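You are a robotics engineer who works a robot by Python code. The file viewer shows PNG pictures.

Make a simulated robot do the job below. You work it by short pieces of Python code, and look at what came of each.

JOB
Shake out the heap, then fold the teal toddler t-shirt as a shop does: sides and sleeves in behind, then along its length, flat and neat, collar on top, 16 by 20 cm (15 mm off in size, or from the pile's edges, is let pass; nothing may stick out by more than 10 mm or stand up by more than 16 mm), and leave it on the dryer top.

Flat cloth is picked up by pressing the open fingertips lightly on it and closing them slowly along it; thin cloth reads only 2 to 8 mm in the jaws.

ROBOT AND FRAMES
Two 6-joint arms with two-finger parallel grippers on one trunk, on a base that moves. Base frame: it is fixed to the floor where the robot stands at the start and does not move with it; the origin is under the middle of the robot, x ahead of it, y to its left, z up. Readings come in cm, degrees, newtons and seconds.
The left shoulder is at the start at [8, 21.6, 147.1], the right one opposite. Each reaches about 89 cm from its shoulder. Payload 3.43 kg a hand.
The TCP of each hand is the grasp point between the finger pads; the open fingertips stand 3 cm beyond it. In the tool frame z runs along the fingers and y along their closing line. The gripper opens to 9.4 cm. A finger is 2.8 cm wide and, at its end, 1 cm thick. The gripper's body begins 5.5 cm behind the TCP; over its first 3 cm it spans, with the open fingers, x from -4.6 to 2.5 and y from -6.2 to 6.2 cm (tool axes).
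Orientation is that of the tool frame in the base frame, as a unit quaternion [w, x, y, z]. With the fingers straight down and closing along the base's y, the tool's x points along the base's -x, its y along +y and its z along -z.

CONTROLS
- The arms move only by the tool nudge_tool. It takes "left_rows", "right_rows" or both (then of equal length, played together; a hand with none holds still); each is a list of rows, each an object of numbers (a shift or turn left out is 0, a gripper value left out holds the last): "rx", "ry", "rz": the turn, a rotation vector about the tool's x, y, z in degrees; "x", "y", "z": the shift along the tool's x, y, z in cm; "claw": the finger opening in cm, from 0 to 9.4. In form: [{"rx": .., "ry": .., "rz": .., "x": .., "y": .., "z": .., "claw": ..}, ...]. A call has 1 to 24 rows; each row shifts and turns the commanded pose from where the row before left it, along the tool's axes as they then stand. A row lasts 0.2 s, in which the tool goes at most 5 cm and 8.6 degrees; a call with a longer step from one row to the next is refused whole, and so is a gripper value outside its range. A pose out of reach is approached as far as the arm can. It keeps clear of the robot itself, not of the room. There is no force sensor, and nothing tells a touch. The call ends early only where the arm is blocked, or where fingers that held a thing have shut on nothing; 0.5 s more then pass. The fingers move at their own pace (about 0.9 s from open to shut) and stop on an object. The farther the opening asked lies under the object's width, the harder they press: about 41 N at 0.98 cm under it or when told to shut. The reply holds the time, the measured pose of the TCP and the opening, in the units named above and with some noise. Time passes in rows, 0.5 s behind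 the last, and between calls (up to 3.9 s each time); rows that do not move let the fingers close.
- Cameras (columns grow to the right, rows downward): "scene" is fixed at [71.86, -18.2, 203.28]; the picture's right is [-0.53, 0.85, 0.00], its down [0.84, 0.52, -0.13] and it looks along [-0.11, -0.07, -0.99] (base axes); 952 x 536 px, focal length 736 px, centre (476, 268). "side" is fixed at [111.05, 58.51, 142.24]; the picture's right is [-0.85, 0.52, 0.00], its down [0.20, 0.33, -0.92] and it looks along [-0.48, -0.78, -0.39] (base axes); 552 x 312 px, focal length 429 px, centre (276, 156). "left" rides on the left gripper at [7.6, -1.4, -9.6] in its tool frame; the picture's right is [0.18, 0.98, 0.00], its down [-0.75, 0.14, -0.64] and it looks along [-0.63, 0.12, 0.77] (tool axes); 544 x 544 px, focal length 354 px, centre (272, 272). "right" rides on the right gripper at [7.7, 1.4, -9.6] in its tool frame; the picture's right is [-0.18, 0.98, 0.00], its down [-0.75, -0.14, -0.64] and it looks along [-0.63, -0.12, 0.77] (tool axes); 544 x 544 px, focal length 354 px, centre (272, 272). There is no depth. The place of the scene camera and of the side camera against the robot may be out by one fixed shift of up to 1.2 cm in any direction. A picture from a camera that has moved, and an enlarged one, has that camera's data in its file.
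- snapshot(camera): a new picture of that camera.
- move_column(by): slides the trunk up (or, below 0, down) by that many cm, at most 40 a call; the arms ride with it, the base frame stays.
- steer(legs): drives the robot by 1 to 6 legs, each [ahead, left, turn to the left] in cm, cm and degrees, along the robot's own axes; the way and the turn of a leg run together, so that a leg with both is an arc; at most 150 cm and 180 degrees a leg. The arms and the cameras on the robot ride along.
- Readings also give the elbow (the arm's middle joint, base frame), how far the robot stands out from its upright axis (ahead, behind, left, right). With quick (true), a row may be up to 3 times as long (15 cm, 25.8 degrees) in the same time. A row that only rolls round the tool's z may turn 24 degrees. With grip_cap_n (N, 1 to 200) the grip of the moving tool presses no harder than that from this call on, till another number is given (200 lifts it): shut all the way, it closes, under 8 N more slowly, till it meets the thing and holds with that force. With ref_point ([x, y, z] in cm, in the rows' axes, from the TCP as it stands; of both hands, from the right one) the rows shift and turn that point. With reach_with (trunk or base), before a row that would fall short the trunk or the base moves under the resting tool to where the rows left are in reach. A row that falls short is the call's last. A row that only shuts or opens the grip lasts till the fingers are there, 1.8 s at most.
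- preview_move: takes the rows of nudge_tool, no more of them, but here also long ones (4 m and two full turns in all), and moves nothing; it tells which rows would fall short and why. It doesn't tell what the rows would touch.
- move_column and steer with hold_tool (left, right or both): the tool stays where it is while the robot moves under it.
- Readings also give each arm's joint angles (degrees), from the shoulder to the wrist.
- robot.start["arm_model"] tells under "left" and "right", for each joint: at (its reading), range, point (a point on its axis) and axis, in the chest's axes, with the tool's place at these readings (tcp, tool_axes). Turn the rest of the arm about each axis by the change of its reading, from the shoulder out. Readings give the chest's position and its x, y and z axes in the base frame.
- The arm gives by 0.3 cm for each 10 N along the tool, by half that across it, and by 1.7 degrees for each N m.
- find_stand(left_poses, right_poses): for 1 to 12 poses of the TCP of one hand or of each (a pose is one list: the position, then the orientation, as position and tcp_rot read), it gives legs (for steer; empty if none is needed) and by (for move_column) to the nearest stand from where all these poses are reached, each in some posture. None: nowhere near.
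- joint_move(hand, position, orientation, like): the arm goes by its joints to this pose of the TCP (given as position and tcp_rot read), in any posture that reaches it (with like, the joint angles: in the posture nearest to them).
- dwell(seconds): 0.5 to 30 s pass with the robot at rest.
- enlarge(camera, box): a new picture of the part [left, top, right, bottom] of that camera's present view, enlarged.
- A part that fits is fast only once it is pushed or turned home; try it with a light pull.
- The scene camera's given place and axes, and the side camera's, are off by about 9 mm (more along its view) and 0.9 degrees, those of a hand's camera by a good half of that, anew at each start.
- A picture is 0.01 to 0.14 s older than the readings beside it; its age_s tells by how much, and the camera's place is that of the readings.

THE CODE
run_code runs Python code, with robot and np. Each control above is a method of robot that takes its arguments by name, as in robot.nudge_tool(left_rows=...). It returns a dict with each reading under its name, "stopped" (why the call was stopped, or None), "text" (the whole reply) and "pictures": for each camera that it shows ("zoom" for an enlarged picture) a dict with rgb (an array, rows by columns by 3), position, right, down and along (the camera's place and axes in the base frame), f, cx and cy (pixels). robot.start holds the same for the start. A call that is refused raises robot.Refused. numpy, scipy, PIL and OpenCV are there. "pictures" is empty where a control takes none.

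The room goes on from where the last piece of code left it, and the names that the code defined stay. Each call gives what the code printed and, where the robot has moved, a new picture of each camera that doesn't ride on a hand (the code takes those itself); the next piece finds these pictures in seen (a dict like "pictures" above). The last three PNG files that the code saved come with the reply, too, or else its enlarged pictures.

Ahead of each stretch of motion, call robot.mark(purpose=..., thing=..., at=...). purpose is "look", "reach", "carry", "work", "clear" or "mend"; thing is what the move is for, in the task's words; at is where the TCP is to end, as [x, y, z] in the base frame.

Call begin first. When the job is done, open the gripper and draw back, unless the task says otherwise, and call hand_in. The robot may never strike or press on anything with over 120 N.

Request:
begin()

```text
The code runs in /workdir/runs/start0.
time: 0.0
left_position: [59.73, 23.18, 99.93]
left_tcp_rot: [0.0, 0.001, 1.0, 0.0]
left_finger_gap: 9.4
left_joint angles: [1.8, 27.5, 0.0, 76.0, 0.0, -103.5, -1.9]
left_elbow: [28.0, 22.2, 116.7]
right_position: [38.93, -24.7, 99.97]
right_tcp_rot: [0.0, -0.001, 1.0, 0.0]
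right_finger_gap: 9.4
right_joint angles: [5.8, -4.8, 0.0, 119.3, 0.0, -114.5, -5.9]
right_elbow: [8.6, -21.6, 110.7]
trunk travel left (down, up): [-80.3, 3.7]
robot x, y, heading: [-0.25, -0.01, 0.3]
stands out: [64.0, 33.0, 30.0, 31.0]
chest position: [0.03, -0.0, 147.11]
chest axes: [[1.0, 0.0, -0.0002], [0.0, 1.0, 0.0], [0.0002, 0.0, 1.0]]
at 0 s; pictures: scene, side
```

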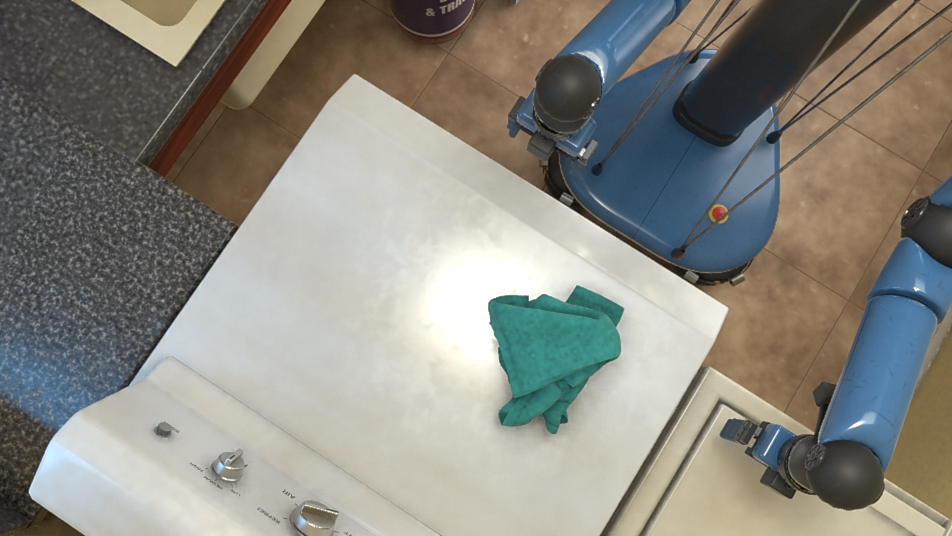

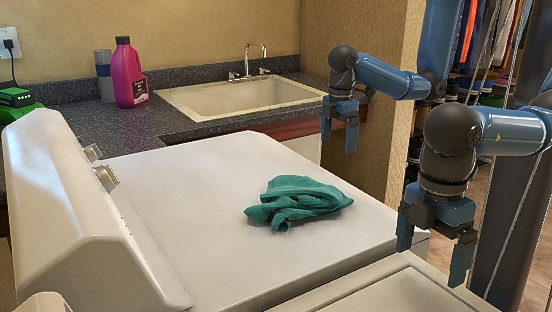

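```python
import json
print(robot.start.keys())
print(robot.start['arm_model'])
for k,v in robot.start['pictures'].items():
    print(k,{a:b for a,b in v.items() if a!='rgb'})
from PIL import Image
r=robot.enlarge(camera='scene',box=[440,250,680,460])
Image.fromarray(r['pictures']['zoom']['rgb']).save('a.png')
print({a:b for a,b in r['pictures']['zoom'].items() if a!='rgb'}, r['pictures']['zoom']['rgb'].shape)
r=robot.enlarge(camera='side',box=[220,150,380,250])
Image.fromarray(r['pictures']['zoom']['rgb']).save('b.png')
l=robot.snapshot(camera='left');rr=robot.snapshot(camera='right')
print(l['text'])
Image.fromarray(np.hstack([l['pictures']['left']['rgb'],rr['pictures']['right']['rgb']])).save('c.png')
```

```text
dict_keys(['stopped', 'text', 'time', 'left_position', 'left_tcp_rot', 'left_finger_gap', 'left_joint angles', 'left_elbow', 'right_position', 'right_tcp_rot', 'right_finger_gap', 'right_joint angles', 'right_elbow', 'trunk travel left (down, up)', 'robot x, y, heading', 'stands out', 'chest position', 'chest axes', 'pictures', 'arm_model'])
{'left': {'at': [1.8, 27.47, 0.0, 75.98, 0.01, -103.48, -1.85], 'range': [[-107.0, 107.0], [-66.0, 124.0], [0.0, 0.0], [2.0, 147.0], [-164.0, 164.0], [-115.0, 115.0], [-172.0, 172.0]], 'point': [[7.97, 21.56, 10.21], [7.97, 21.56, 0.02], [12.98, 21.72, -9.62], [27.97, 22.19, -30.42], [38.7, 22.53, -31.66], [59.7, 23.19, -26.63], [59.69, 23.18, -33.63]], 'axis': [[-0.0002, 0.0, 1.0], [0.0314, -0.9995, 0.0], [0.0, 0.0, 0.0], [0.0314, -0.9995, 0.0], [-0.972, -0.0305, -0.2328], [0.0313, -0.9995, 0.0001], [0.0003, 0.0001, 1.0]], 'slides': [False, False, False, False, False, False, False], 'tcp': [59.69, 23.18, -47.13], 'tool_axes': [[-1.0, 0.001, 0.0003], [0.001, 1.0, -0.0001], [-0.0003, -0.0001, -1.0]]}, 'right': {'at': [5.81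, -4.85, 0.0, 119.34, 0.03, -114.47, -5.86], 'range': [[-107.0, 107.0], [-66.0, 124.0], [0.0, 0.0], [2.0, 147.0], [-164.0, 164.0], [-115.0, 115.0], [-172.0, 172.0]], 'point': [[7.97, -21.56, 10.21], [7.97, -21.56, 0.02], [7.06, -21.47, -10.81], [8.6, -21.63, -36.4], [19.32, -22.72, -35.56], [38.87, -24.71, -26.6], [38.88, -24.71, -33.6]], 'axis': [[0.0002, 0.0, -1.0], [-0.1013, -0.9949, 0.0], [0.0, 0.0, 0.0], [-0.1013, -0.9949, 0.0], [0.9053, -0.0922, 0.4147], [-0.1011, -0.9949, -0.0004], [0.0007, 0.0004, -1.0]], 'slides': [False, False, False, False, False, False, False], 'tcp': [38.89, -24.7, -47.1], 'tool_axes': [[-1.0, -0.0011, -0.0007], [-0.0011, 1.0, 0.0004], [0.0007, 0.0004, -1.0]]}}
scene {'position': array([ 71.86, -18.2 , 203.28]), 'right': array([-0.525 ,  0.8511,  0.    ]), 'down': array([ 0.8438,  0.5204, -0.1311]), 'along': array([-0.1116, -0.0688, -0.9914]), 'f': 736.3, 'cx': 476.0, 'cy': 268.0, 'age_s': 0.088}
right {'position': array([ 31.19, -23.31, 109.57]), 'right': array([ 0.1835,  0.983 , -0.0011]), 'down': array([ 0.7535, -0.1399,  0.6424]), 'along': array([ 0.6313, -0.1187, -0.7664]), 'f': 354.1, 'cx': 272.0, 'cy': 272.0, 'age_s': 0.025}
left {'position': array([ 51.9 ,  21.89, 109.62]), 'right': array([-0.1825,  0.9832, -0.0014]), 'down': array([0.7542, 0.1408, 0.6413]), 'along': array([ 0.6308,  0.116 , -0.7673]), 'f': 354.1, 'cx': 272.0, 'cy': 272.0, 'age_s': 0.033}
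side {'position': array([111.05,  58.51, 142.24]), 'right': array([-0.8517,  0.524 ,  0.    ]), 'down': array([ 0.205 ,  0.3332, -0.9203]), 'along': array([-0.4822, -0.7838, -0.3913]), 'f': 428.6, 'cx': 276.0, 'cy': 156.0, 'age_s': 0.091}
{'position': array([ 71.86, -18.2 , 203.28]), 'right': array([-0.525 ,  0.8511,  0.    ]), 'down': array([ 0.8438,  0.5204, -0.1311]), 'along': array([-0.1116, -0.0688, -0.9914]), 'f': 1879.4, 'cx': 261.6, 'cy': 45.9, 'age_s': 0.088} (536, 952, 3)
taken
at 0 s; pictures: a.png, b.png, c.png
```

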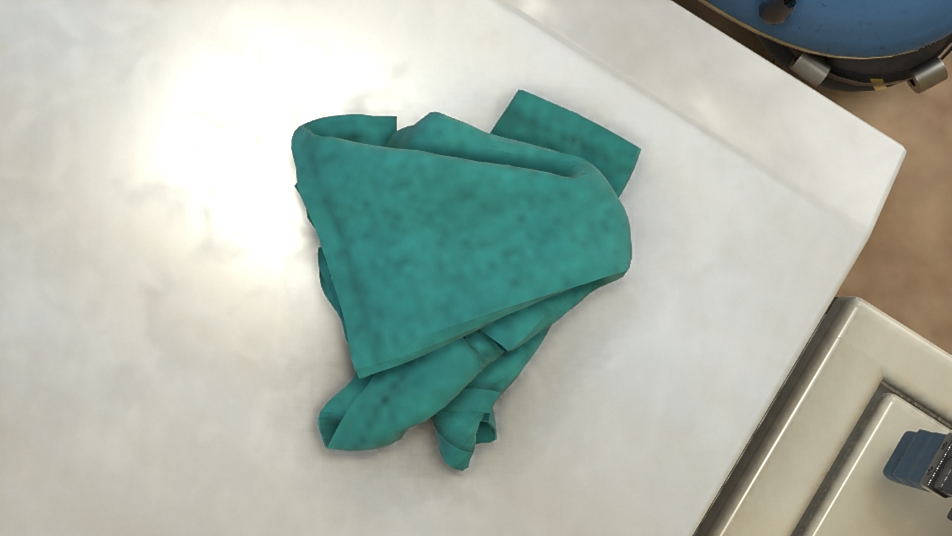

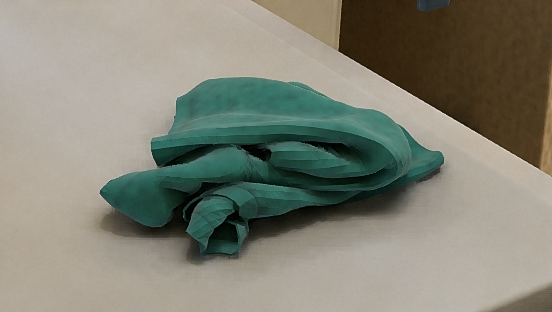

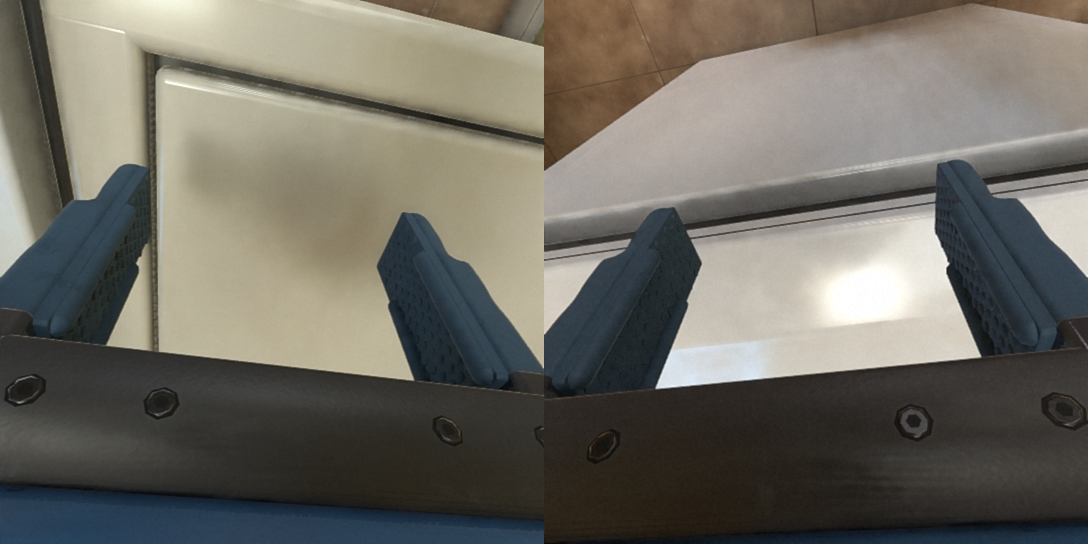

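```python
import cv2
from scipy.spatial.transform import Rotation as Rot
def ray(c,u,v):
    d=c['along']+c['right']*(u-c['cx'])/c['f']+c['down']*(v-c['cy'])/c['f']
    return np.array(c['position'],float),d/np.linalg.norm(d)
def onz(c,u,v,z):
    p,d=ray(c,u,v); return p+d*(z-p[2])/d[2]
def proj(c,P):
    q=np.asarray(P,float)-c['position']
    w=q@c['along']
    return np.stack([c['cx']+c['f']*(q@c['right'])/w,c['cy']+c['f']*(q@c['down'])/w],-1)
def tri(*obs):
    A=np.zeros((3,3));b=np.zeros(3);rs=[]
    for c,u,v in obs:
        p,d=ray(c,u,v);M=np.eye(3)-np.outer(d,d);A+=M;b+=M@p;rs.append((p,M))
    X=np.linalg.solve(A,b)
    return X.round(2),[round(float(np.linalg.norm(M@(X-p))),2) for p,M in rs]
def zoom(cam,box):
    return robot.enlarge(camera=cam,box=box)['pictures']['zoom']
def save(c,n): Image.fromarray(c['rgb'] if isinstance(c,dict) else c).save(n)
S0=robot.start['pictures']['scene'];D0=robot.start['pictures']['side']
z1=zoom('side',[340,170,470,270]);save(z1,'a.png')
z2=zoom('side',[80,100,300,220]);save(z2,'b.png')
z3=zoom('scene',[600,220,800,420]);save(z3,'c.png')
zs=zoom('scene',[440,250,680,460]);zd=zoom('side',[220,150,380,250])
print(tri((S0,728,308),(D0,430,232)))
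print(tri((S0,355,74),(D0,243,130)))
print(tri((zs,640,149),(zd,443,155)))
print(tri((zs,359,377),(zd,152,150)))
print(tri((zs,464,470),(zd,205,254)))
```

```text
(array([44.13, 10.08, 92.38]), [0.6, 0.6])
(array([ 47.35, -58.68,  95.34]), [3.71, 3.71])
(array([53.12, -3.84, 96.17]), [0.48, 0.48])
(array([ 72.54, -11.12,  98.81]), [0.38, 0.38])
(array([73.65, -3.05, 95.39]), [0.65, 0.65])
at 0 s; pictures: a.png, b.png, c.png
```

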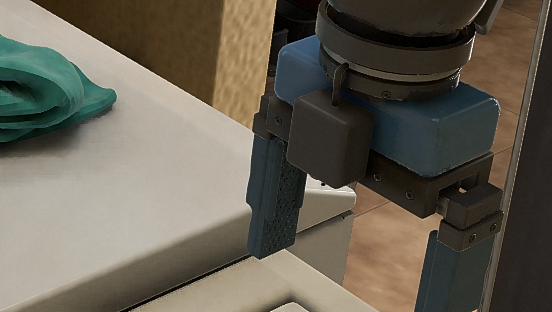

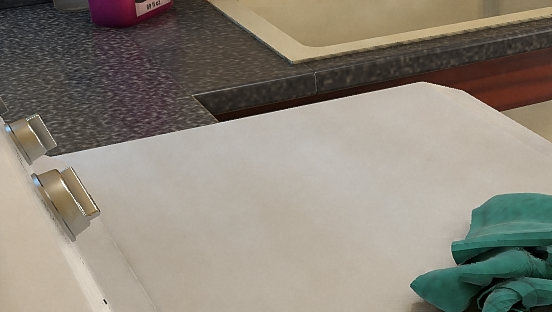

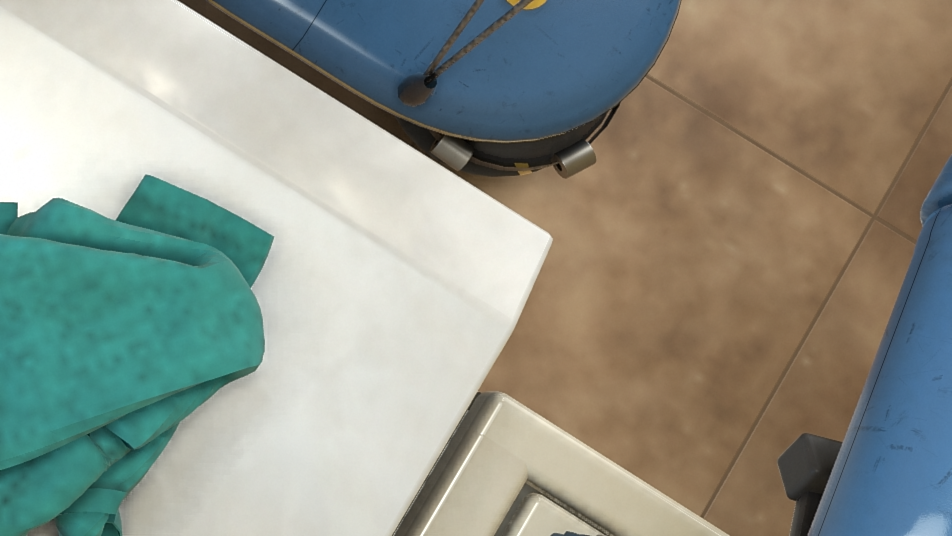

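```python
def topview(c,z,x0=35,x1=105,y0=-70,y1=25,s=10,grid=True):
    # picture: up=+x, left=+y
    H=int((x1-x0)*s);W=int((y1-y0)*s)
    X=x1-(np.arange(H)+.5)/s;Y=y1-(np.arange(W)+.5)/s
    P=np.stack(np.broadcast_arrays(X[:,None],Y[None,:],np.full((1,1),float(z))),-1)
    uv=proj(c,P).astype(np.float32)
    im=cv2.remap(np.ascontiguousarray(c['rgb']),uv[...,0]-.5,uv[...,1]-.5,cv2.INTER_CUBIC)
    if grid:
        o=im.copy()
        for x in range(int(np.ceil(x0/5)*5),int(x1)+1,5):
            r=int((x1-x)*s);cv2.line(o,(0,r),(W,r),(255,0,0) if x%10==0 else (255,160,0),1);cv2.putText(im,str(x),(2,r-2),0,.45,(0,0,255),1);cv2.putText(o,str(x),(2,r-2),0,.45,(0,0,255),1)
        for y in range(int(np.ceil(y0/5)*5),int(y1)+1,5):
            r=int((y1-y)*s);cv2.line(o,(r,0),(r,H),(255,0,0) if y%10==0 else (255,160,0),1);cv2.putText(im,str(y),(r+2,12),0,.45,(0,0,255),1);cv2.putText(o,str(y),(r+2,12),0,.45,(0,0,255),1)
        im=cv2.addWeighted(im,.75,o,.25,0)
    return im
save(topview(S0,95),'a.png')
save(topview(D0,95),'b.png')
z=zoom('scene',[480,275,630,440]);save(z,'c.png')
```

```text
at 0 s; pictures: a.png, b.png, c.png
```

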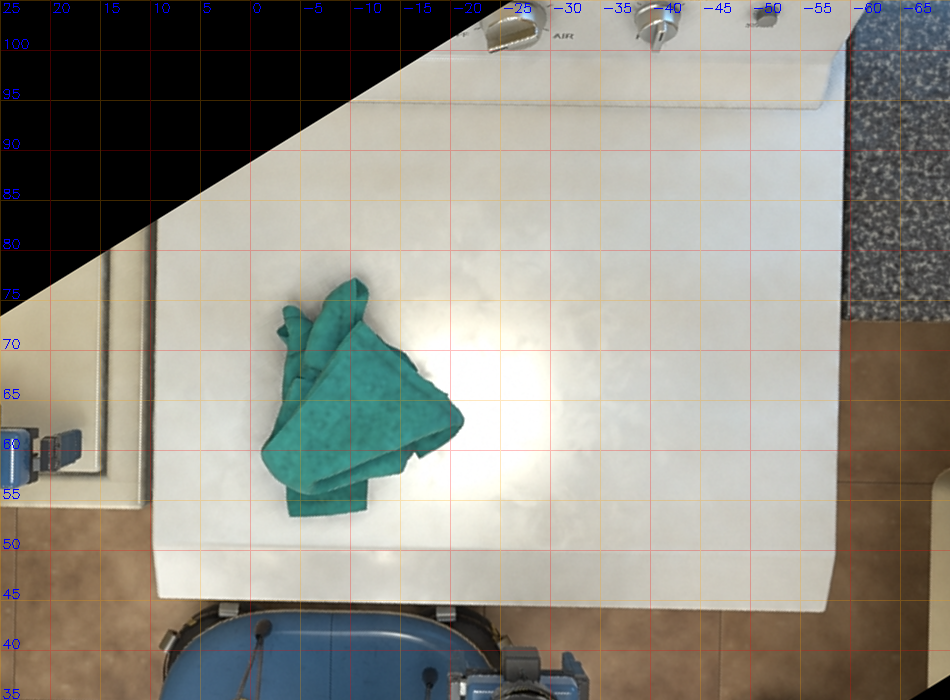

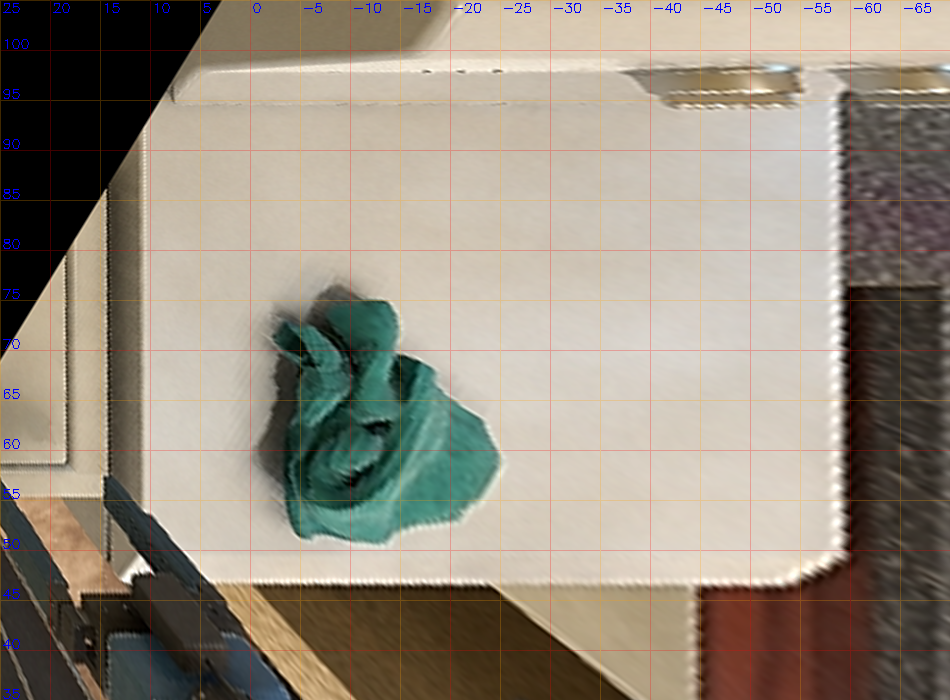

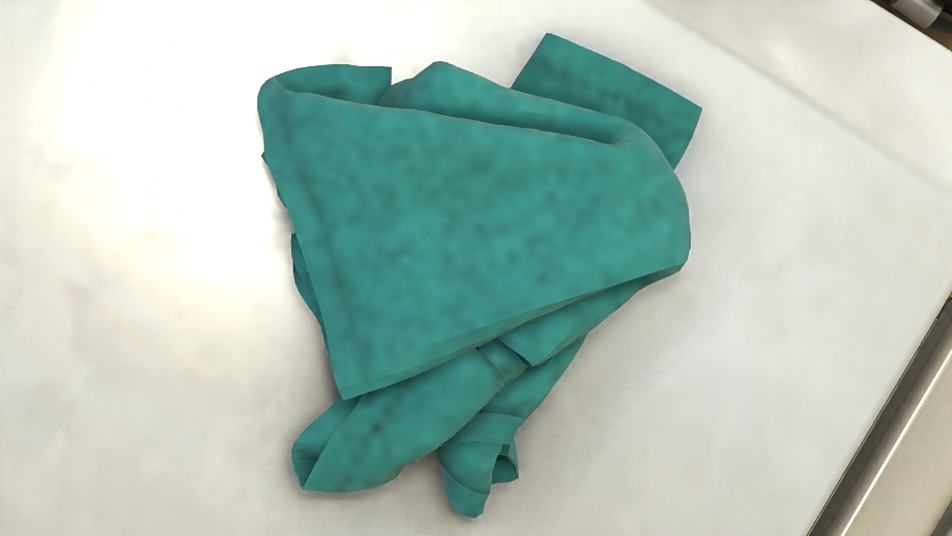

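```python
def enh(im,g=0.7):
    a=im.astype(float)/255
    a=a**g
    l=cv2.cvtColor((a*255).astype(np.uint8),cv2.COLOR_RGB2LAB)
    l[...,0]=cv2.createCLAHE(3.0,(4,4)).apply(l[...,0])
    return cv2.cvtColor(l,cv2.COLOR_LAB2RGB)
za=zoom('scene',[470,280,570,370]);zb=zoom('scene',[490,350,600,440])
save(enh(za['rgb']),'a.png');save(enh(zb['rgb']),'b.png')
zc=zoom('side',[240,175,332,237]);save(cv2.resize(enh(zc['rgb']),None,fx=2,fy=2,interpolation=cv2.INTER_CUBIC),'c.png')
for uv in [(440,38),(240,108),(325,5),(560,195),(690,280),(745,280),(640,245)]:
    print(uv,onz(S0,*uv,5).round(1),onz(S0,*uv,25).round(1),onz(S0,*uv,80).round(1))
```

```text
(440, 38) [ -1.1 -75.1   5. ] [  6.3 -69.4  25. ] [ 26.5 -53.6  80. ]
(240, 108) [  45.8 -111.8    5. ] [  48.4 -102.4   25. ] [ 55.6 -76.4  80. ]
(325, 5) [   7.8 -108.3    5. ] [ 14.2 -99.2  25. ] [ 32.  -74.2  80. ]
(560, 195) [ 20.2 -22.9   5. ] [ 25.4 -22.4  25. ] [ 39.7 -21.1  80. ]
(690, 280) [21.9 19.1  5. ] [26.9 15.4 25. ] [40.8  5.  80. ]
(745, 280) [14.1 31.8  5. ] [19.9 26.8 25. ] [35.9 12.9 80. ]
(640, 245) [20.7  2.8  5. ] [25.8  0.7 25. ] [40.  -5.1 80. ]
at 0 s; pictures: a.png, b.png, c.png
```

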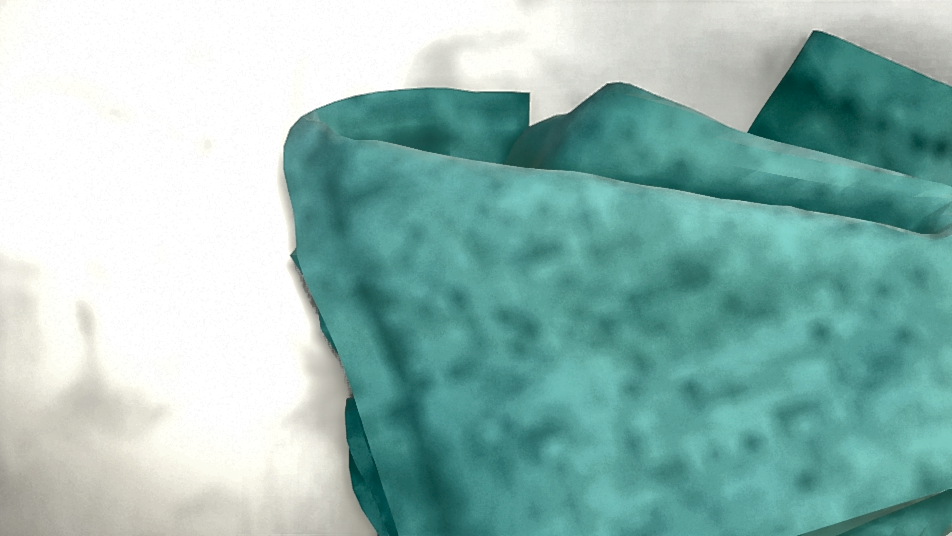

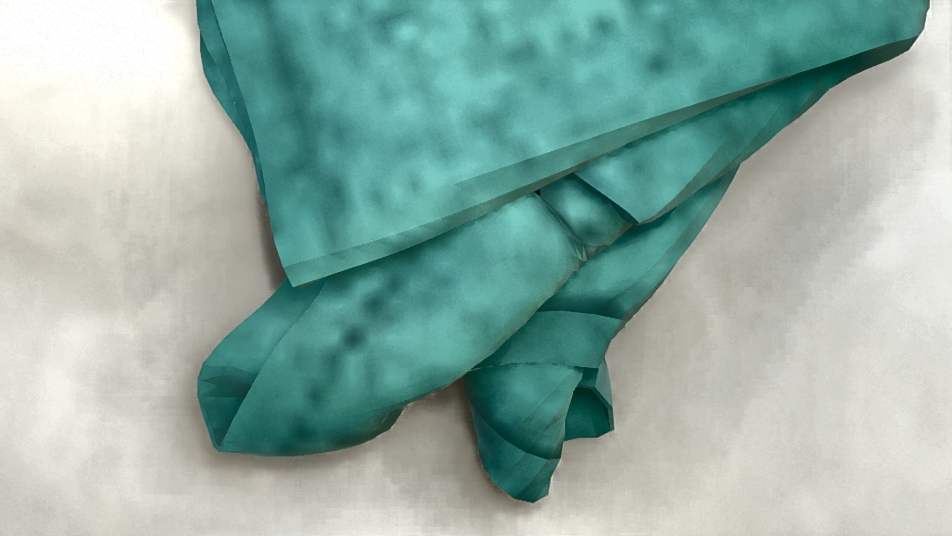

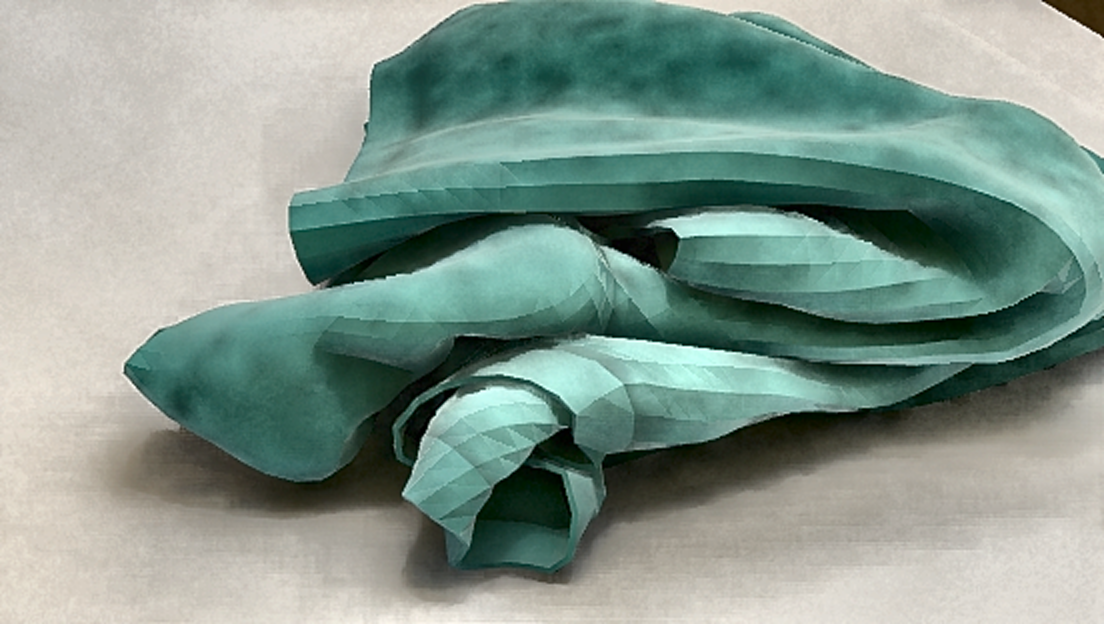

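```python
from scipy.optimize import least_squares
AM=robot.start['arm_model']
IDX=[0,1,3,4,5,6]
def rodr(a,t):
    K=np.array([[0,-a[2],a[1]],[a[2],0,-a[0]],[-a[1],a[0],0]]);return np.eye(3)+np.sin(t)*K+(1-np.cos(t))*K@K
def fk(h,q,pts=False):
    m=AM[h];R=np.eye(3);t=np.zeros(3);P=[]
    for k,i in enumerate(IDX):
        a=np.array(m['axis'][i]);a=a/np.linalg.norm(a);p=np.array(m['point'][i])
        P.append(R@p+t)
        Ri=rodr(a,np.radians(q[k]-m['at'][i]))
        t=R@(p-Ri@p)+t;R=R@Ri
    pos=R@np.array(m['tcp'])+t;RR=R@np.array(m['tool_axes']).T
    return (pos,RR,P) if pts else (pos,RR)
def ik(h,pos,R,chest,q0=None,head=0):
    m=AM[h];Rz=Rot.from_euler('z',head,degrees=True).as_matrix()
    p=Rz.T@(np.array(pos,float)-chest);Rt=Rz.T@R
    lo=np.array([m['range'][i][0] for i in IDX]);hi=np.array([m['range'][i][1] for i in IDX])
    if q0 is None:q0=np.array([0,30,70,0,-90,0.])
    def f(q):
        a,b=fk(h,q);return np.r_[a-p,20*Rot.from_matrix(b@Rt.T).as_rotvec()]
    s=least_squares(f,np.clip(q0,lo+.01,hi-.01),bounds=(lo,hi),max_nfev=60)
    return s.x,float(np.linalg.norm(s.fun))
def unit(v): v=np.array(v,float);return v/np.linalg.norm(v)
def frame(z,y):
    z=unit(z);y=np.array(y,float);y=unit(y-z*(y@z));return np.column_stack([np.cross(y,z),y,z])
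def quat(R): x,y,z,w=Rot.from_matrix(R).as_quat();return [w,x,y,z]
def mat(q): return Rot.from_quat([q[1],q[2],q[3],q[0]]).as_matrix()
DOWN=frame([0,0,-1],[0,1,0])
def Rx(a):return Rot.from_euler('x',a,degrees=True).as_matrix()
def Ry(a):return Rot.from_euler('y',a,degrees=True).as_matrix()
def Rz(a):return Rot.from_euler('z',a,degrees=True).as_matrix()
for ch in [(12,-24,147),(12,-24,140),(12,-24,134)]:
    print(ch)
    for tilt in (0,20,40):
        print(' tilt',tilt,[ (x,round(ik('left',[x,-10,98],Ry(-tilt)@DOWN,np.array(ch))[1],1)) for x in (48,52,56,60,70,80,84,88,92)])
# zoom on grippers for calibration
for i,(c,b) in enumerate([('scene',[495,70,615,180]),('scene',[700,390,820,500]),('side',[305,80,385,165])]):
    z=zoom(c,b);globals()['cal%d'%i]=z
    im=z['rgb'].copy()
    for h in ('left','right'):
        p=np.array(robot.start[h+'_position']);R=mat(robot.start[h+'_tcp_rot'])
        for sy in(-1,1):
            for yy in (4.7,5.7):
              for xx in (-1.4,1.4):
                u=proj(z,p+R@[xx,sy*yy,3]);cv2.circle(im,(int(u[0]),int(u[1])),2,(255,0,0),-1)
    save(im,'abc'[i]+'.png')
```

```text
(12, -24, 147)
 tilt 0 [(48, 0.0), (52, 0.0), (56, 0.0), (60, 0.0), (70, 0.0), (80, 0.0), (84, 1.5), (88, 4.3), (92, 7.0)]
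 tilt 20 [(48, 0.0), (52, 0.0), (56, 0.0), (60, 0.0), (70, 0.0), (80, 0.0), (84, 0.0), (88, 0.0), (92, 2.9)]
 tilt 40 [(48, 0.0), (52, 0.0), (56, 0.0), (60, 0.0), (70, 0.0), (80, 0.0), (84, 0.0), (88, 0.0), (92, 0.0)]
(12, -24, 140)
 tilt 0 [(48, 2.6), (52, 2.6), (56, 2.4), (60, 1.9), (70, 0.0), (80, 0.0), (84, 0.0), (88, 2.4), (92, 5.2)]
 tilt 20 [(48, 0.0), (52, 0.0), (56, 0.0), (60, 0.0), (70, 0.0), (80, 0.0), (84, 0.0), (88, 0.0), (92, 0.7)]
 tilt 40 [(48, 0.0), (52, 0.0), (56, 0.0), (60, 0.0), (70, 0.0), (80, 0.0), (84, 0.0), (88, 0.0), (92, 0.0)]
(12, -24, 134)
 tilt 0 [(48, 5.8), (52, 5.8), (56, 5.6), (60, 5.2), (70, 2.7), (80, 0.0), (84, 0.0), (88, 1.3), (92, 4.0)]
 tilt 20 [(48, 0.1), (52, 0.1), (56, 0.0), (60, 0.0), (70, 0.0), (80, 0.0), (84, 0.0), (88, 0.0), (92, 0.0)]
 tilt 40 [(48, 0.5), (52, 0.0), (56, 0.0), (60, 0.0), (70, 0.0), (80, 0.0), (84, 0.0), (88, 0.0), (92, 0.0)]
at 0 s; pictures: a.png, b.png, c.png
```

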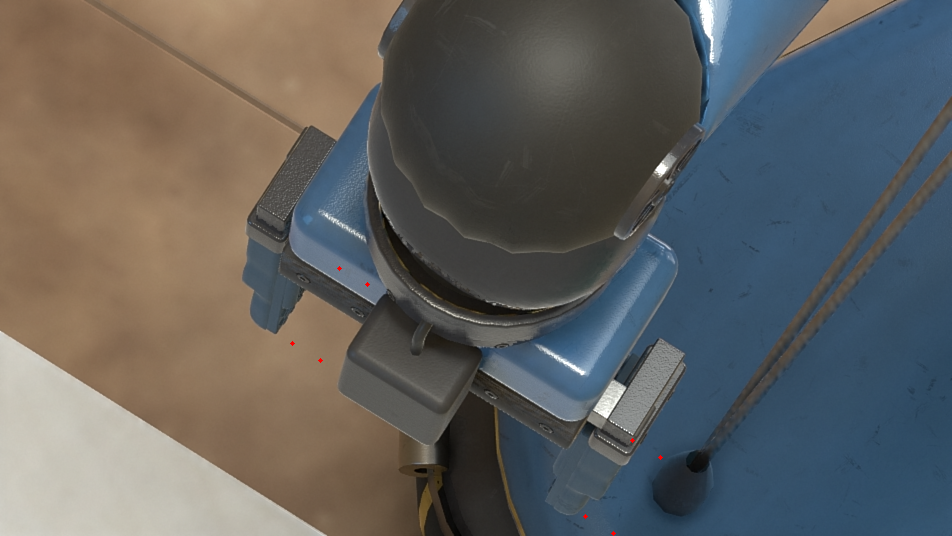

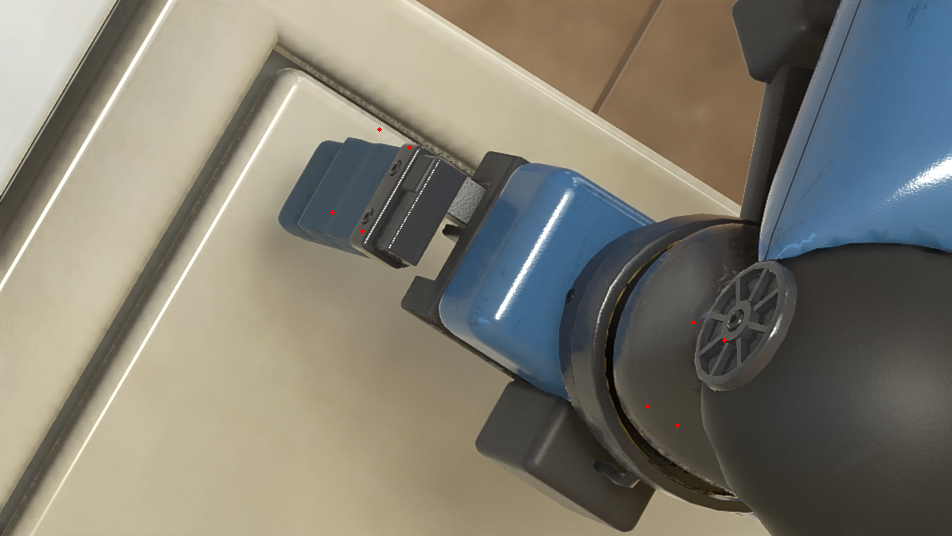

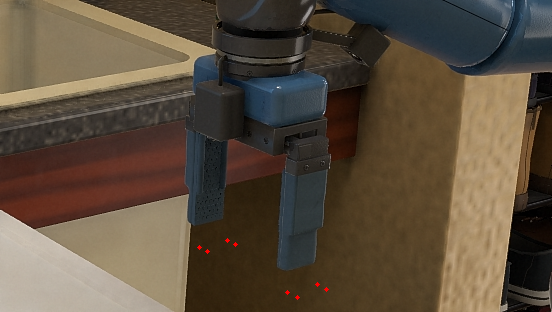

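```python
def drawtips(z,st,hands=('left','right'),gap=None):
    im=z['rgb'].copy()
    for h in hands:
        p=np.array(st[h+'_position']);R=mat(st[h+'_tcp_rot']);g=(gap or st[h+'_finger_gap'])/2
        for sy in(-1,1):
            for yy in (g,g+1):
              for xx in (-1.4,1.4):
                u=proj(z,p+R@[xx,sy*yy,3]);cv2.circle(im,(int(u[0]),int(u[1])),2,(255,0,0) if yy==g else (255,255,0),-1)
    return im
ims=[]
for h,bs in (('left',[[60,140,200,280],[340,190,480,330]]),('right',[[60,190,200,330],[350,140,490,280]])):
    row=[]
    for b in bs:
        z=zoom(h,b);z['rgb']=enh(z['rgb'],.6);row.append(drawtips(z,robot.start,(h,)))
    ims.append(np.hstack(row))
save(np.vstack(ims),'a.png')
cal3=zoom('side',[385,215,490,300]);save(cv2.resize(drawtips(cal3,robot.start),None,fx=2,fy=2,interpolation=cv2.INTER_CUBIC),'b.png')
cal4=zoom('side',[310,115,370,167]);save(cv2.resize(drawtips(cal4,robot.start),None,fx=2,fy=2,interpolation=cv2.INTER_CUBIC),'c.png')
```

```text
at 0 s; pictures: a.png, b.png, c.png
```

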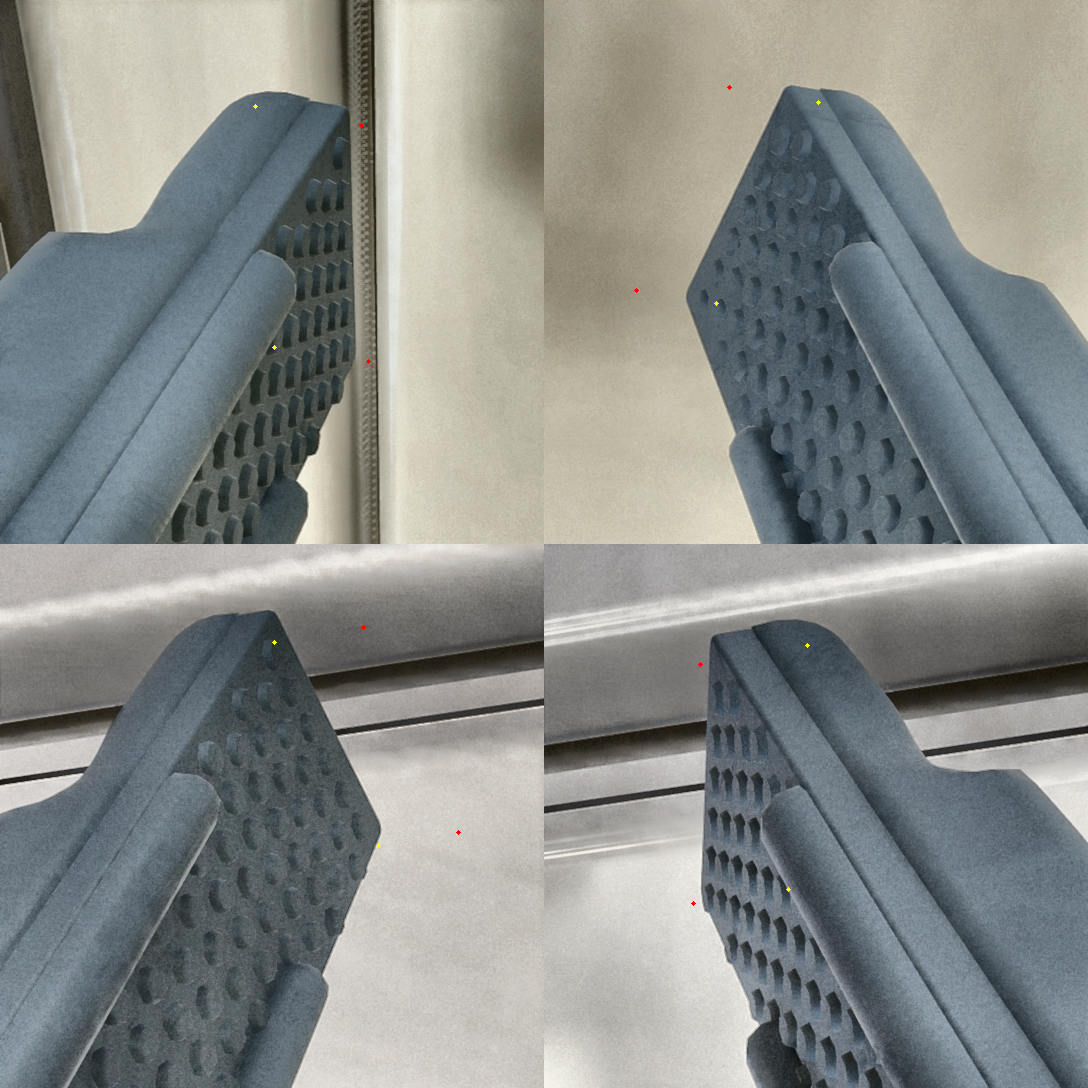

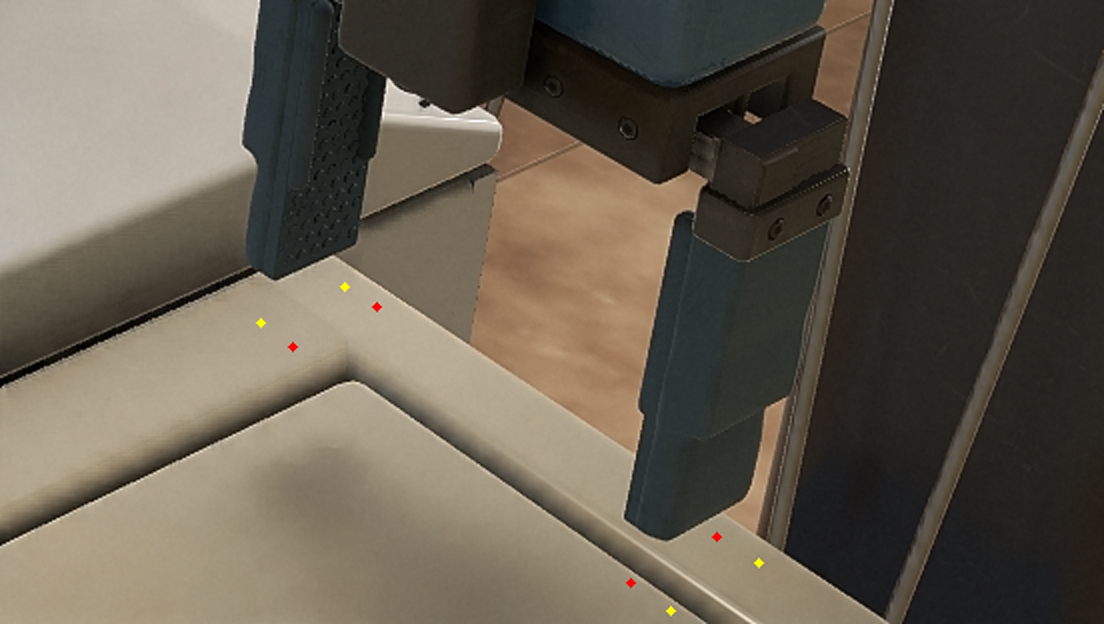

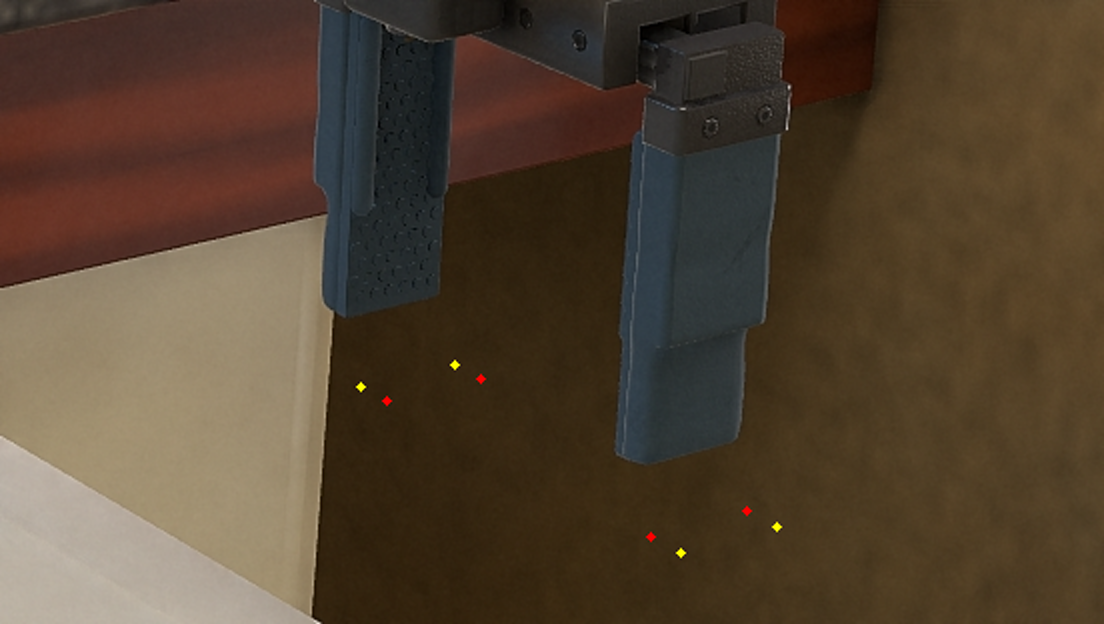

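```python
CAMS=['scene','side','left','right']
CORR={k:np.zeros(6) for k in CAMS}
def fix(c,name,corr=None):
    k=(corr or CORR)[name]
    B=np.column_stack([c['right'],c['down'],c['along']])
    U,_,Vt=np.linalg.svd(B);B=U@Vt
    B2=B@Rot.from_rotvec(np.radians(k[:3])).as_matrix()
    d=dict(c);d['position']=np.array(c['position'])+B@k[3:];d['right'],d['down'],d['along']=B2.T;return d
def lite(c): return {k:v for k,v in c.items() if k!='rgb'}
TIP=[]  # (cam name, cam, uv, p,R,gap, sx, sy, outer, sigma_px)
def addtip(name,c,uv,st,h,sx,sy,outer=0,sig=.06):
    TIP.append((name,lite(c),np.array(uv,float),np.array(st[h+'_position']),mat(st[h+'_tcp_rot']),st[h+'_finger_gap'],sx,sy,outer,sig))
st=robot.start;L0=st['pictures']['left'];R0=st['pictures']['right']
def unz(b,u,v):s=140/544;return (b[0]+u*s,b[1]+v*s)
addtip('left',L0,unz([60,140],347,107),st,'left',1,-1,sig=.04);addtip('left',L0,unz([60,140],355,360),st,'left',-1,-1,sig=.04)
addtip('left',L0,unz([340,190],245,86),st,'left',1,1,sig=.04);addtip('left',L0,unz([340,190],142,298),st,'left',-1,1,sig=.04)
addtip('right',R0,unz([60,190],274,66),st,'right',1,-1,sig=.04);addtip('right',R0,unz([60,190],381,287),st,'right',-1,-1,sig=.04)
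addtip('right',R0,unz([350,140],168,90),st,'right',1,1,sig=.04);addtip('right',R0,unz([350,140],159,364),st,'right',-1,1,sig=.04)
for uv,sx,sy in [((276,281),-1,-1),((356,244),1,-1),((625,518),-1,1)]: addtip('side',cal3,np.array(uv)/2,st,'left',sx,sy,sig=.1)
for uv,sx,sy in [((346,317),-1,-1),((439,295),1,-1),((615,455),-1,1)]: addtip('side',cal4,np.array(uv)/2,st,'right',sx,sy,sig=.1)
addtip('scene',cal0,(277,334),st,'right',-1,-1,sig=.15);addtip('scene',cal0,(548,503),st,'right',-1,1,sig=.15)
addtip('scene',cal1,(325,139),st,'left',1,-1,.85,sig=.15);addtip('scene',cal1,(277,221),st,'left',-1,-1,.85,sig=.15)
FEAT=[ [('scene',lite(zs),(640,149)),('side',lite(zd),(443,155))],
       [('scene',lite(zb),(294,287)),('side',lite(zc),(290/2,210/2))],
       [('scene',lite(zb),(222,451)),('side',lite(zc),(124/2,370/2))],
       [('scene',lite(zb),(637,223)),('side',lite(zc),(676/2,240/2))],
       [('scene',lite(zb),(612,430)),('side',lite(zc),(572/2,560/2))],
       [('scene',lite(z3),(552,238)),('side',lite(cal3),(499/2,122/2))],
     ]
def bundle():
    global CORR
    X0=[tri(*[(fix(c,n),*uv) for n,c,uv in f])[0] for f in FEAT]
    def res(v):
        corr={k:v[6*i:6*i+6] for i,k in enumerate(CAMS)};dl=v[24];r=[dl/.15]
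        for k in CAMS:
            s=(.55,.8) if k in('scene','side') else (.33,.33)
            r+=list(corr[k][:3]/s[0])+list(corr[k][3:]/s[1])
        def e(n,c,uv,P,sig):
            c=fix(c,n,corr);w=(P-c['position'])@c['along'];return list((proj(c,P)-uv)*w/c['f']/sig)
        for n,c,uv,p,R,g,sx,sy,o,sig in TIP: r+=e(n,c,uv,p+R@[1.38*sx,sy*(g/2+dl+o),3],sig)
        for j,f in enumerate(FEAT):
            for n,c,uv in f: r+=e(n,c,np.array(uv),v[25+3*j:28+3*j],.12)
        return np.array(r)
    s=least_squares(res,np.r_[np.concatenate([CORR[k] for k in CAMS]),0,np.ravel(X0)],loss='soft_l1')
    CORR={k:s.x[6*i:6*i+6] for i,k in enumerate(CAMS)}
    print({k:v.round(2) for k,v in CORR.items()},s.x[24].round(2));print(s.fun.round(1));print(s.x[25:].reshape(-1,3).round(2))
bundle()
save(topview(fix(S0,'scene'),93),'a.png');save(topview(fix(D0,'side'),93),'b.png')
```

```text
{'scene': array([-0.21,  0.48, -0.86,  0.65,  0.13,  1.06]), 'side': array([-0.42,  0.45,  0.29,  0.06,  0.95,  0.9 ]), 'left': array([ 0.04, -0.02, -0.04, -0.23, -0.08,  0.83]), 'right': array([ 0.03,  0.09, -0.46,  0.39, -0.05,  1.19])} 0.09
[ 0.6 -0.4  0.9 -1.6  0.8  0.2  1.3 -0.8  0.8  0.5  0.1  1.2  1.1  0.1
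 -0.1 -0.1 -0.7 -0.2  2.5  0.1  0.3 -1.4  1.2 -0.1  3.6 -0.1  0.5  0.1
 -0.4 -0.1 -0.  -0.  -0.1 -0.2  0.3  0.4  0.3  0.1  0.4 -0.2 -2.9 -0.4
  0.1  0.3 -0.1 -0.3  0.2 -0.1  0.3 -0.1  0.   0.4 -0.3  0.2  0.7  0.
  0.1  0.  -0.4  0.1 -0.4  0.1 -0.1 -0.1  0.   0.1 -0.  -0.1  0.  -0.4
  0.2  0.5 -0.  -0.1  0.1  0.2 -0.   0.2 -0.1 -0.2  0.   0.  -0.  -0.
  0. ]
[[52.63 -2.62 94.81]
 [72.21 -9.58 98.28]
 [76.45 -8.86 96.21]
 [66.69 -3.65 98.73]
 [70.99 -0.94 94.19]
 [43.54 11.27 91.1 ]]
at 0 s; pictures: a.png, b.png
```

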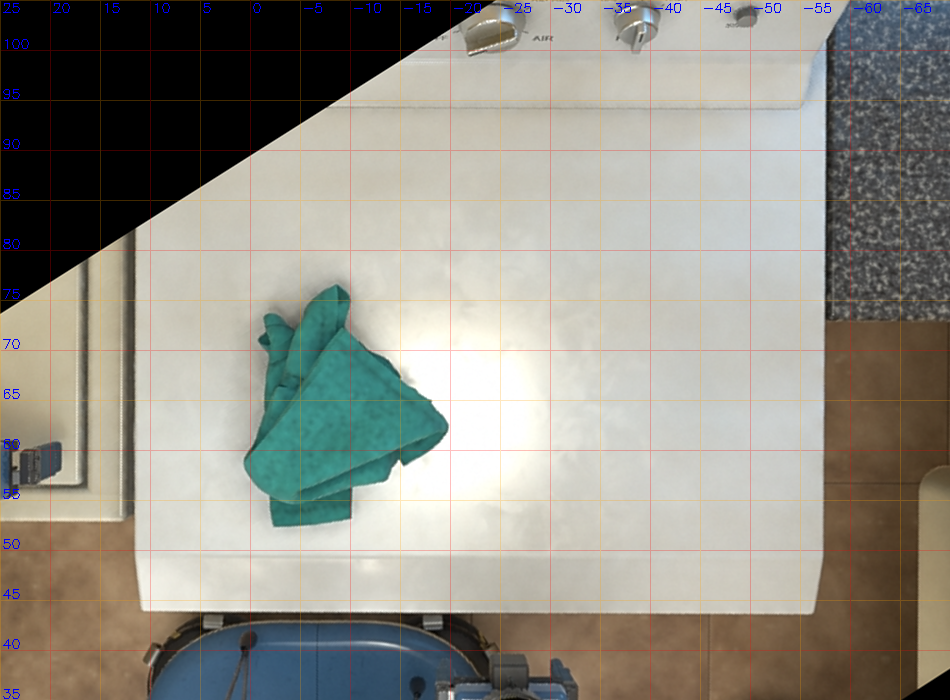

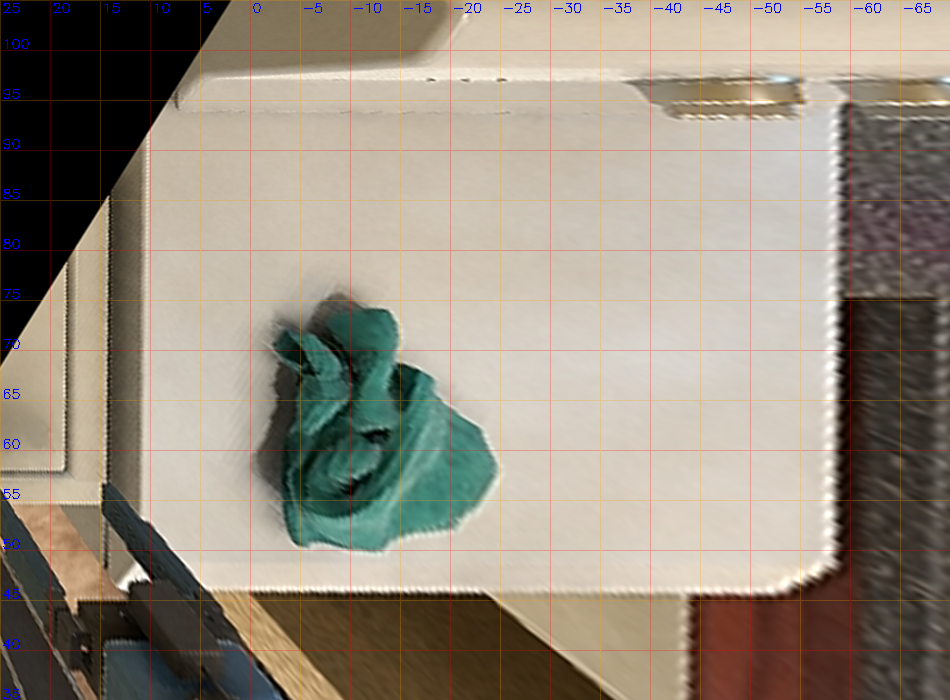

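```python
from scipy.spatial.transform import Slerp, RotationSpline
from scipy.interpolate import CubicSpline, PchipInterpolator
ZT=93.7
R0f=fix(R0,'right')
for uv in [(156,60),(426,5),(0,170),(544,22)]:
    print(uv,[onz(R0f,*uv,z).round(1) for z in (0,30,60)])
ST=robot.start
CMD={h:[np.array(ST[h+'_position']),mat(ST[h+'_tcp_rot']),9.4] for h in('left','right')}
def sync(hands=('left','right')):
    for h in hands: CMD[h][0]=np.array(ST[h+'_position']);CMD[h][1]=mat(ST[h+'_tcp_rot'])
def show(r):
    global ST
    ST=r
    print('t',r['time'],'stopped',r['stopped'],'chest',r['chest position'])
    for h in('left','right'):
        p=np.array(r[h+'_position']);R=mat(r[h+'_tcp_rot'])
        print(' ',h,p,'gap',r[h+'_finger_gap'],'err',(p-CMD[h][0]).round(2),np.degrees(Rot.from_matrix(R@CMD[h][1].T).as_rotvec()).round(1),'q',r[h+'_joint angles'])
def curve(h,wps,start=None):
    """wps: list of (pos,R,claw); returns f(u), u in 0..len(wps)"""
    s=start or CMD[h];P=[s[0]];Rs=[s[1]];C=[s[2]]
    for p,R,c in wps:
        P.append(P[-1] if p is None else np.array(p,float));Rs.append(Rs[-1] if R is None else R);C.append(C[-1] if c is None else c)
    return np.array(P),Rs,np.array(C)
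def plan(paths,v=4.0,w=7.5,n=None,ease=True,start=None):
    hs=list(paths);cs={h:curve(h,paths[h],start and start[h]) for h in hs}
    K=len(paths[hs[0]])
    seg=np.zeros(K)
    for h in hs:
        P,Rs,C=cs[h]
        for k in range(K):
            seg[k]=max(seg[k],np.linalg.norm(P[k+1]-P[k])/v,np.degrees(Rot.from_matrix(Rs[k].T@Rs[k+1]).magnitude())/w,.3)
    T=np.r_[0,np.cumsum(seg)]
    N=n or max(1,int(np.ceil(T[-1]+(1 if ease else 0))))
    while True:
        wt=np.ones(N)
        if ease and N>=3: wt[0]=.55;wt[-1]=.45
        ts=np.cumsum(wt)/wt.sum()*T[-1];ts[-1]=T[-1]
        out={};ok=True
        for h in hs:
            P,Rs,C=cs[h]
            pp=PchipInterpolator(T,P)(ts);rr=Slerp(T,Rot.from_matrix(np.array(Rs)))(ts).as_matrix();cc=np.interp(ts,T,C)
            out[h]=list(zip(pp,rr,cc));p0,R0_=P[0],Rs[0]
            for p,R,c in out[h]:
                if np.linalg.norm(p-p0)>4.9 or np.degrees(Rot.from_matrix(R0_.T@R).magnitude())>8.4: ok=False
                p0,R0_=p,R
        if ok: return out
        N+=1
def torows(h,poses,start=None):
    p0,R0_,_=start or CMD[h];rows=[]
    for p,R,c in poses:
        t=R0_.T@(p-p0);r=np.degrees(Rot.from_matrix(R0_.T@R).as_rotvec())
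        rows.append(dict(x=float(t[0]),y=float(t[1]),z=float(t[2]),rx=float(r[0]),ry=float(r[1]),rz=float(r[2]),claw=float(np.clip(c,0,9.4))));p0,R0_=p,R
    return rows
def check(pl,chest=None,verbose=True):
    chest=np.array(chest if chest is not None else ST['chest position'])
    for h,poses in pl.items():
        q=np.array(ST[h+'_joint angles'])[IDX];bad=[];ez=1e9;dq=0
        for i,(p,R,c) in enumerate(poses):
            q2,e=ik(h,p,R,chest,q);dq=max(dq,np.abs(q2-q).max());q=q2
            if e>.05:bad.append((i,round(e,1)))
        print(h,len(poses),'rows; short:',bad,'q end',q.round(0),'max dq',round(dq))
def prev(pl):
    N=len(next(iter(pl.values())))
    r=robot.preview_move(**{h+'_rows':torows(h,pl[h][:24]) for h in pl});print(r['text'][:900])
def run(pl,**kw):
    N=len(next(iter(pl.values())));nch=int(np.ceil(N/24));sz=int(np.ceil(N/nch))
    for i in range(0,N,sz):
        r=robot.nudge_tool(**{h+'_rows':torows(h,pl[h][i:i+sz]) for h in pl},**kw)
        for h in pl: CMD[h]=list(pl[h][i:i+sz][-1])
        if r['stopped'] : break
    show(r);return r
def snap(name):
    c=robot.snapshot(camera=name)['pictures'][name];return fix(c,name),c
A=np.array([72.2,-9.6,97.7])
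S0f=fix(S0,'scene');zsf=fix(zs,'scene')
hd=unit(onz(zsf,305,200,98)-onz(zsf,359,377,98));sd=unit(onz(zsf,480,325,98)-onz(zsf,359,377,98));print(hd,sd)
sA=unit(np.cross(hd,[0,0,1]));print(sA)
for t in (30,40,50):
    R=frame(sA*np.sin(np.radians(t))+np.array([0,0,-np.cos(np.radians(t))]),sA)
    tip=A+2*hd+2.8*sA
    for back in (0,8):
        p=tip-R[:,2]*(3+back)
        print(t,back,p.round(1),[ (cz,ik('left',p,R,np.array([13,-23,cz]))[0].round(0),round(ik('left',p,R,np.array([13,-23,cz]))[1],1)) for cz in (147,143)])
```

```text
(156, 60) [array([ 43.4, -57.1,   0. ]), array([ 40.3, -47.7,  30. ]), array([ 37.1, -38.3,  60. ])]
(426, 5) [array([44. , 12.5,  0. ]), array([40.7,  2.7, 30. ]), array([37.3, -7.1, 60. ])]
(0, 170) [array([  63.9, -118.8,    0. ]), array([ 55. , -92.3,  30. ]), array([ 46.2, -65.9,  60. ])]
(544, 22) [array([52.7, 41.9,  0. ]), array([47., 24., 30.]), array([41.3,  6. , 60. ])]
[-0.65195313 -0.75825927  0.        ] [-0.82239004  0.56892409  0.        ]
[-0.75825927  0.65195313  0.        ]
30 0 [ 69.9 -10.3 100.3] [(147, array([ -15.,   42.,   46.,  -14., -115.,   62.]), 0.0), (143, array([ -15.,   50.,   36.,  -14., -115.,   62.]), 2.4)]
30 8 [ 72.9 -12.9 107.2] [(147, array([ -17.,   56.,   30.,  -13., -115.,   64.]), 1.0), (143, array([ -17.,   65.,   18.,  -13., -115.,   64.]), 2.4)]
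40 0 [ 70.2 -10.5 100. ] [(147, array([ -17.,   57.,   12.,  -16., -105.,   66.]), 0.7), (143, array([ -17.,   56.,   22.,  -17., -115.,   64.]), 0.4)]
40 8 [ 74.1 -13.9 106.1] [(147, array([ -19.,   64.,   12.,  -15., -109.,   67.]), 2.0), (143, array([ -18.,   67.,   12.,  -16., -114.,   66.]), 1.1)]
50 0 [ 70.5 -10.8  99.6] [(147, array([ -18.,   57.,   12.,  -19., -109.,   66.]), 3.3), (143, array([ -18.,   59.,   12.,  -20., -114.,   65.]), 2.0)]
50 8 [ 75.2 -14.8 104.8] [(147, array([ -20.,   63.,   12.,  -18., -111.,   66.]), 5.5), (143, array([ -20.,   66.,   12.,  -19., -115.,   66.]), 4.5)]
at 0 s; pictures: none, as the robot has not moved
```

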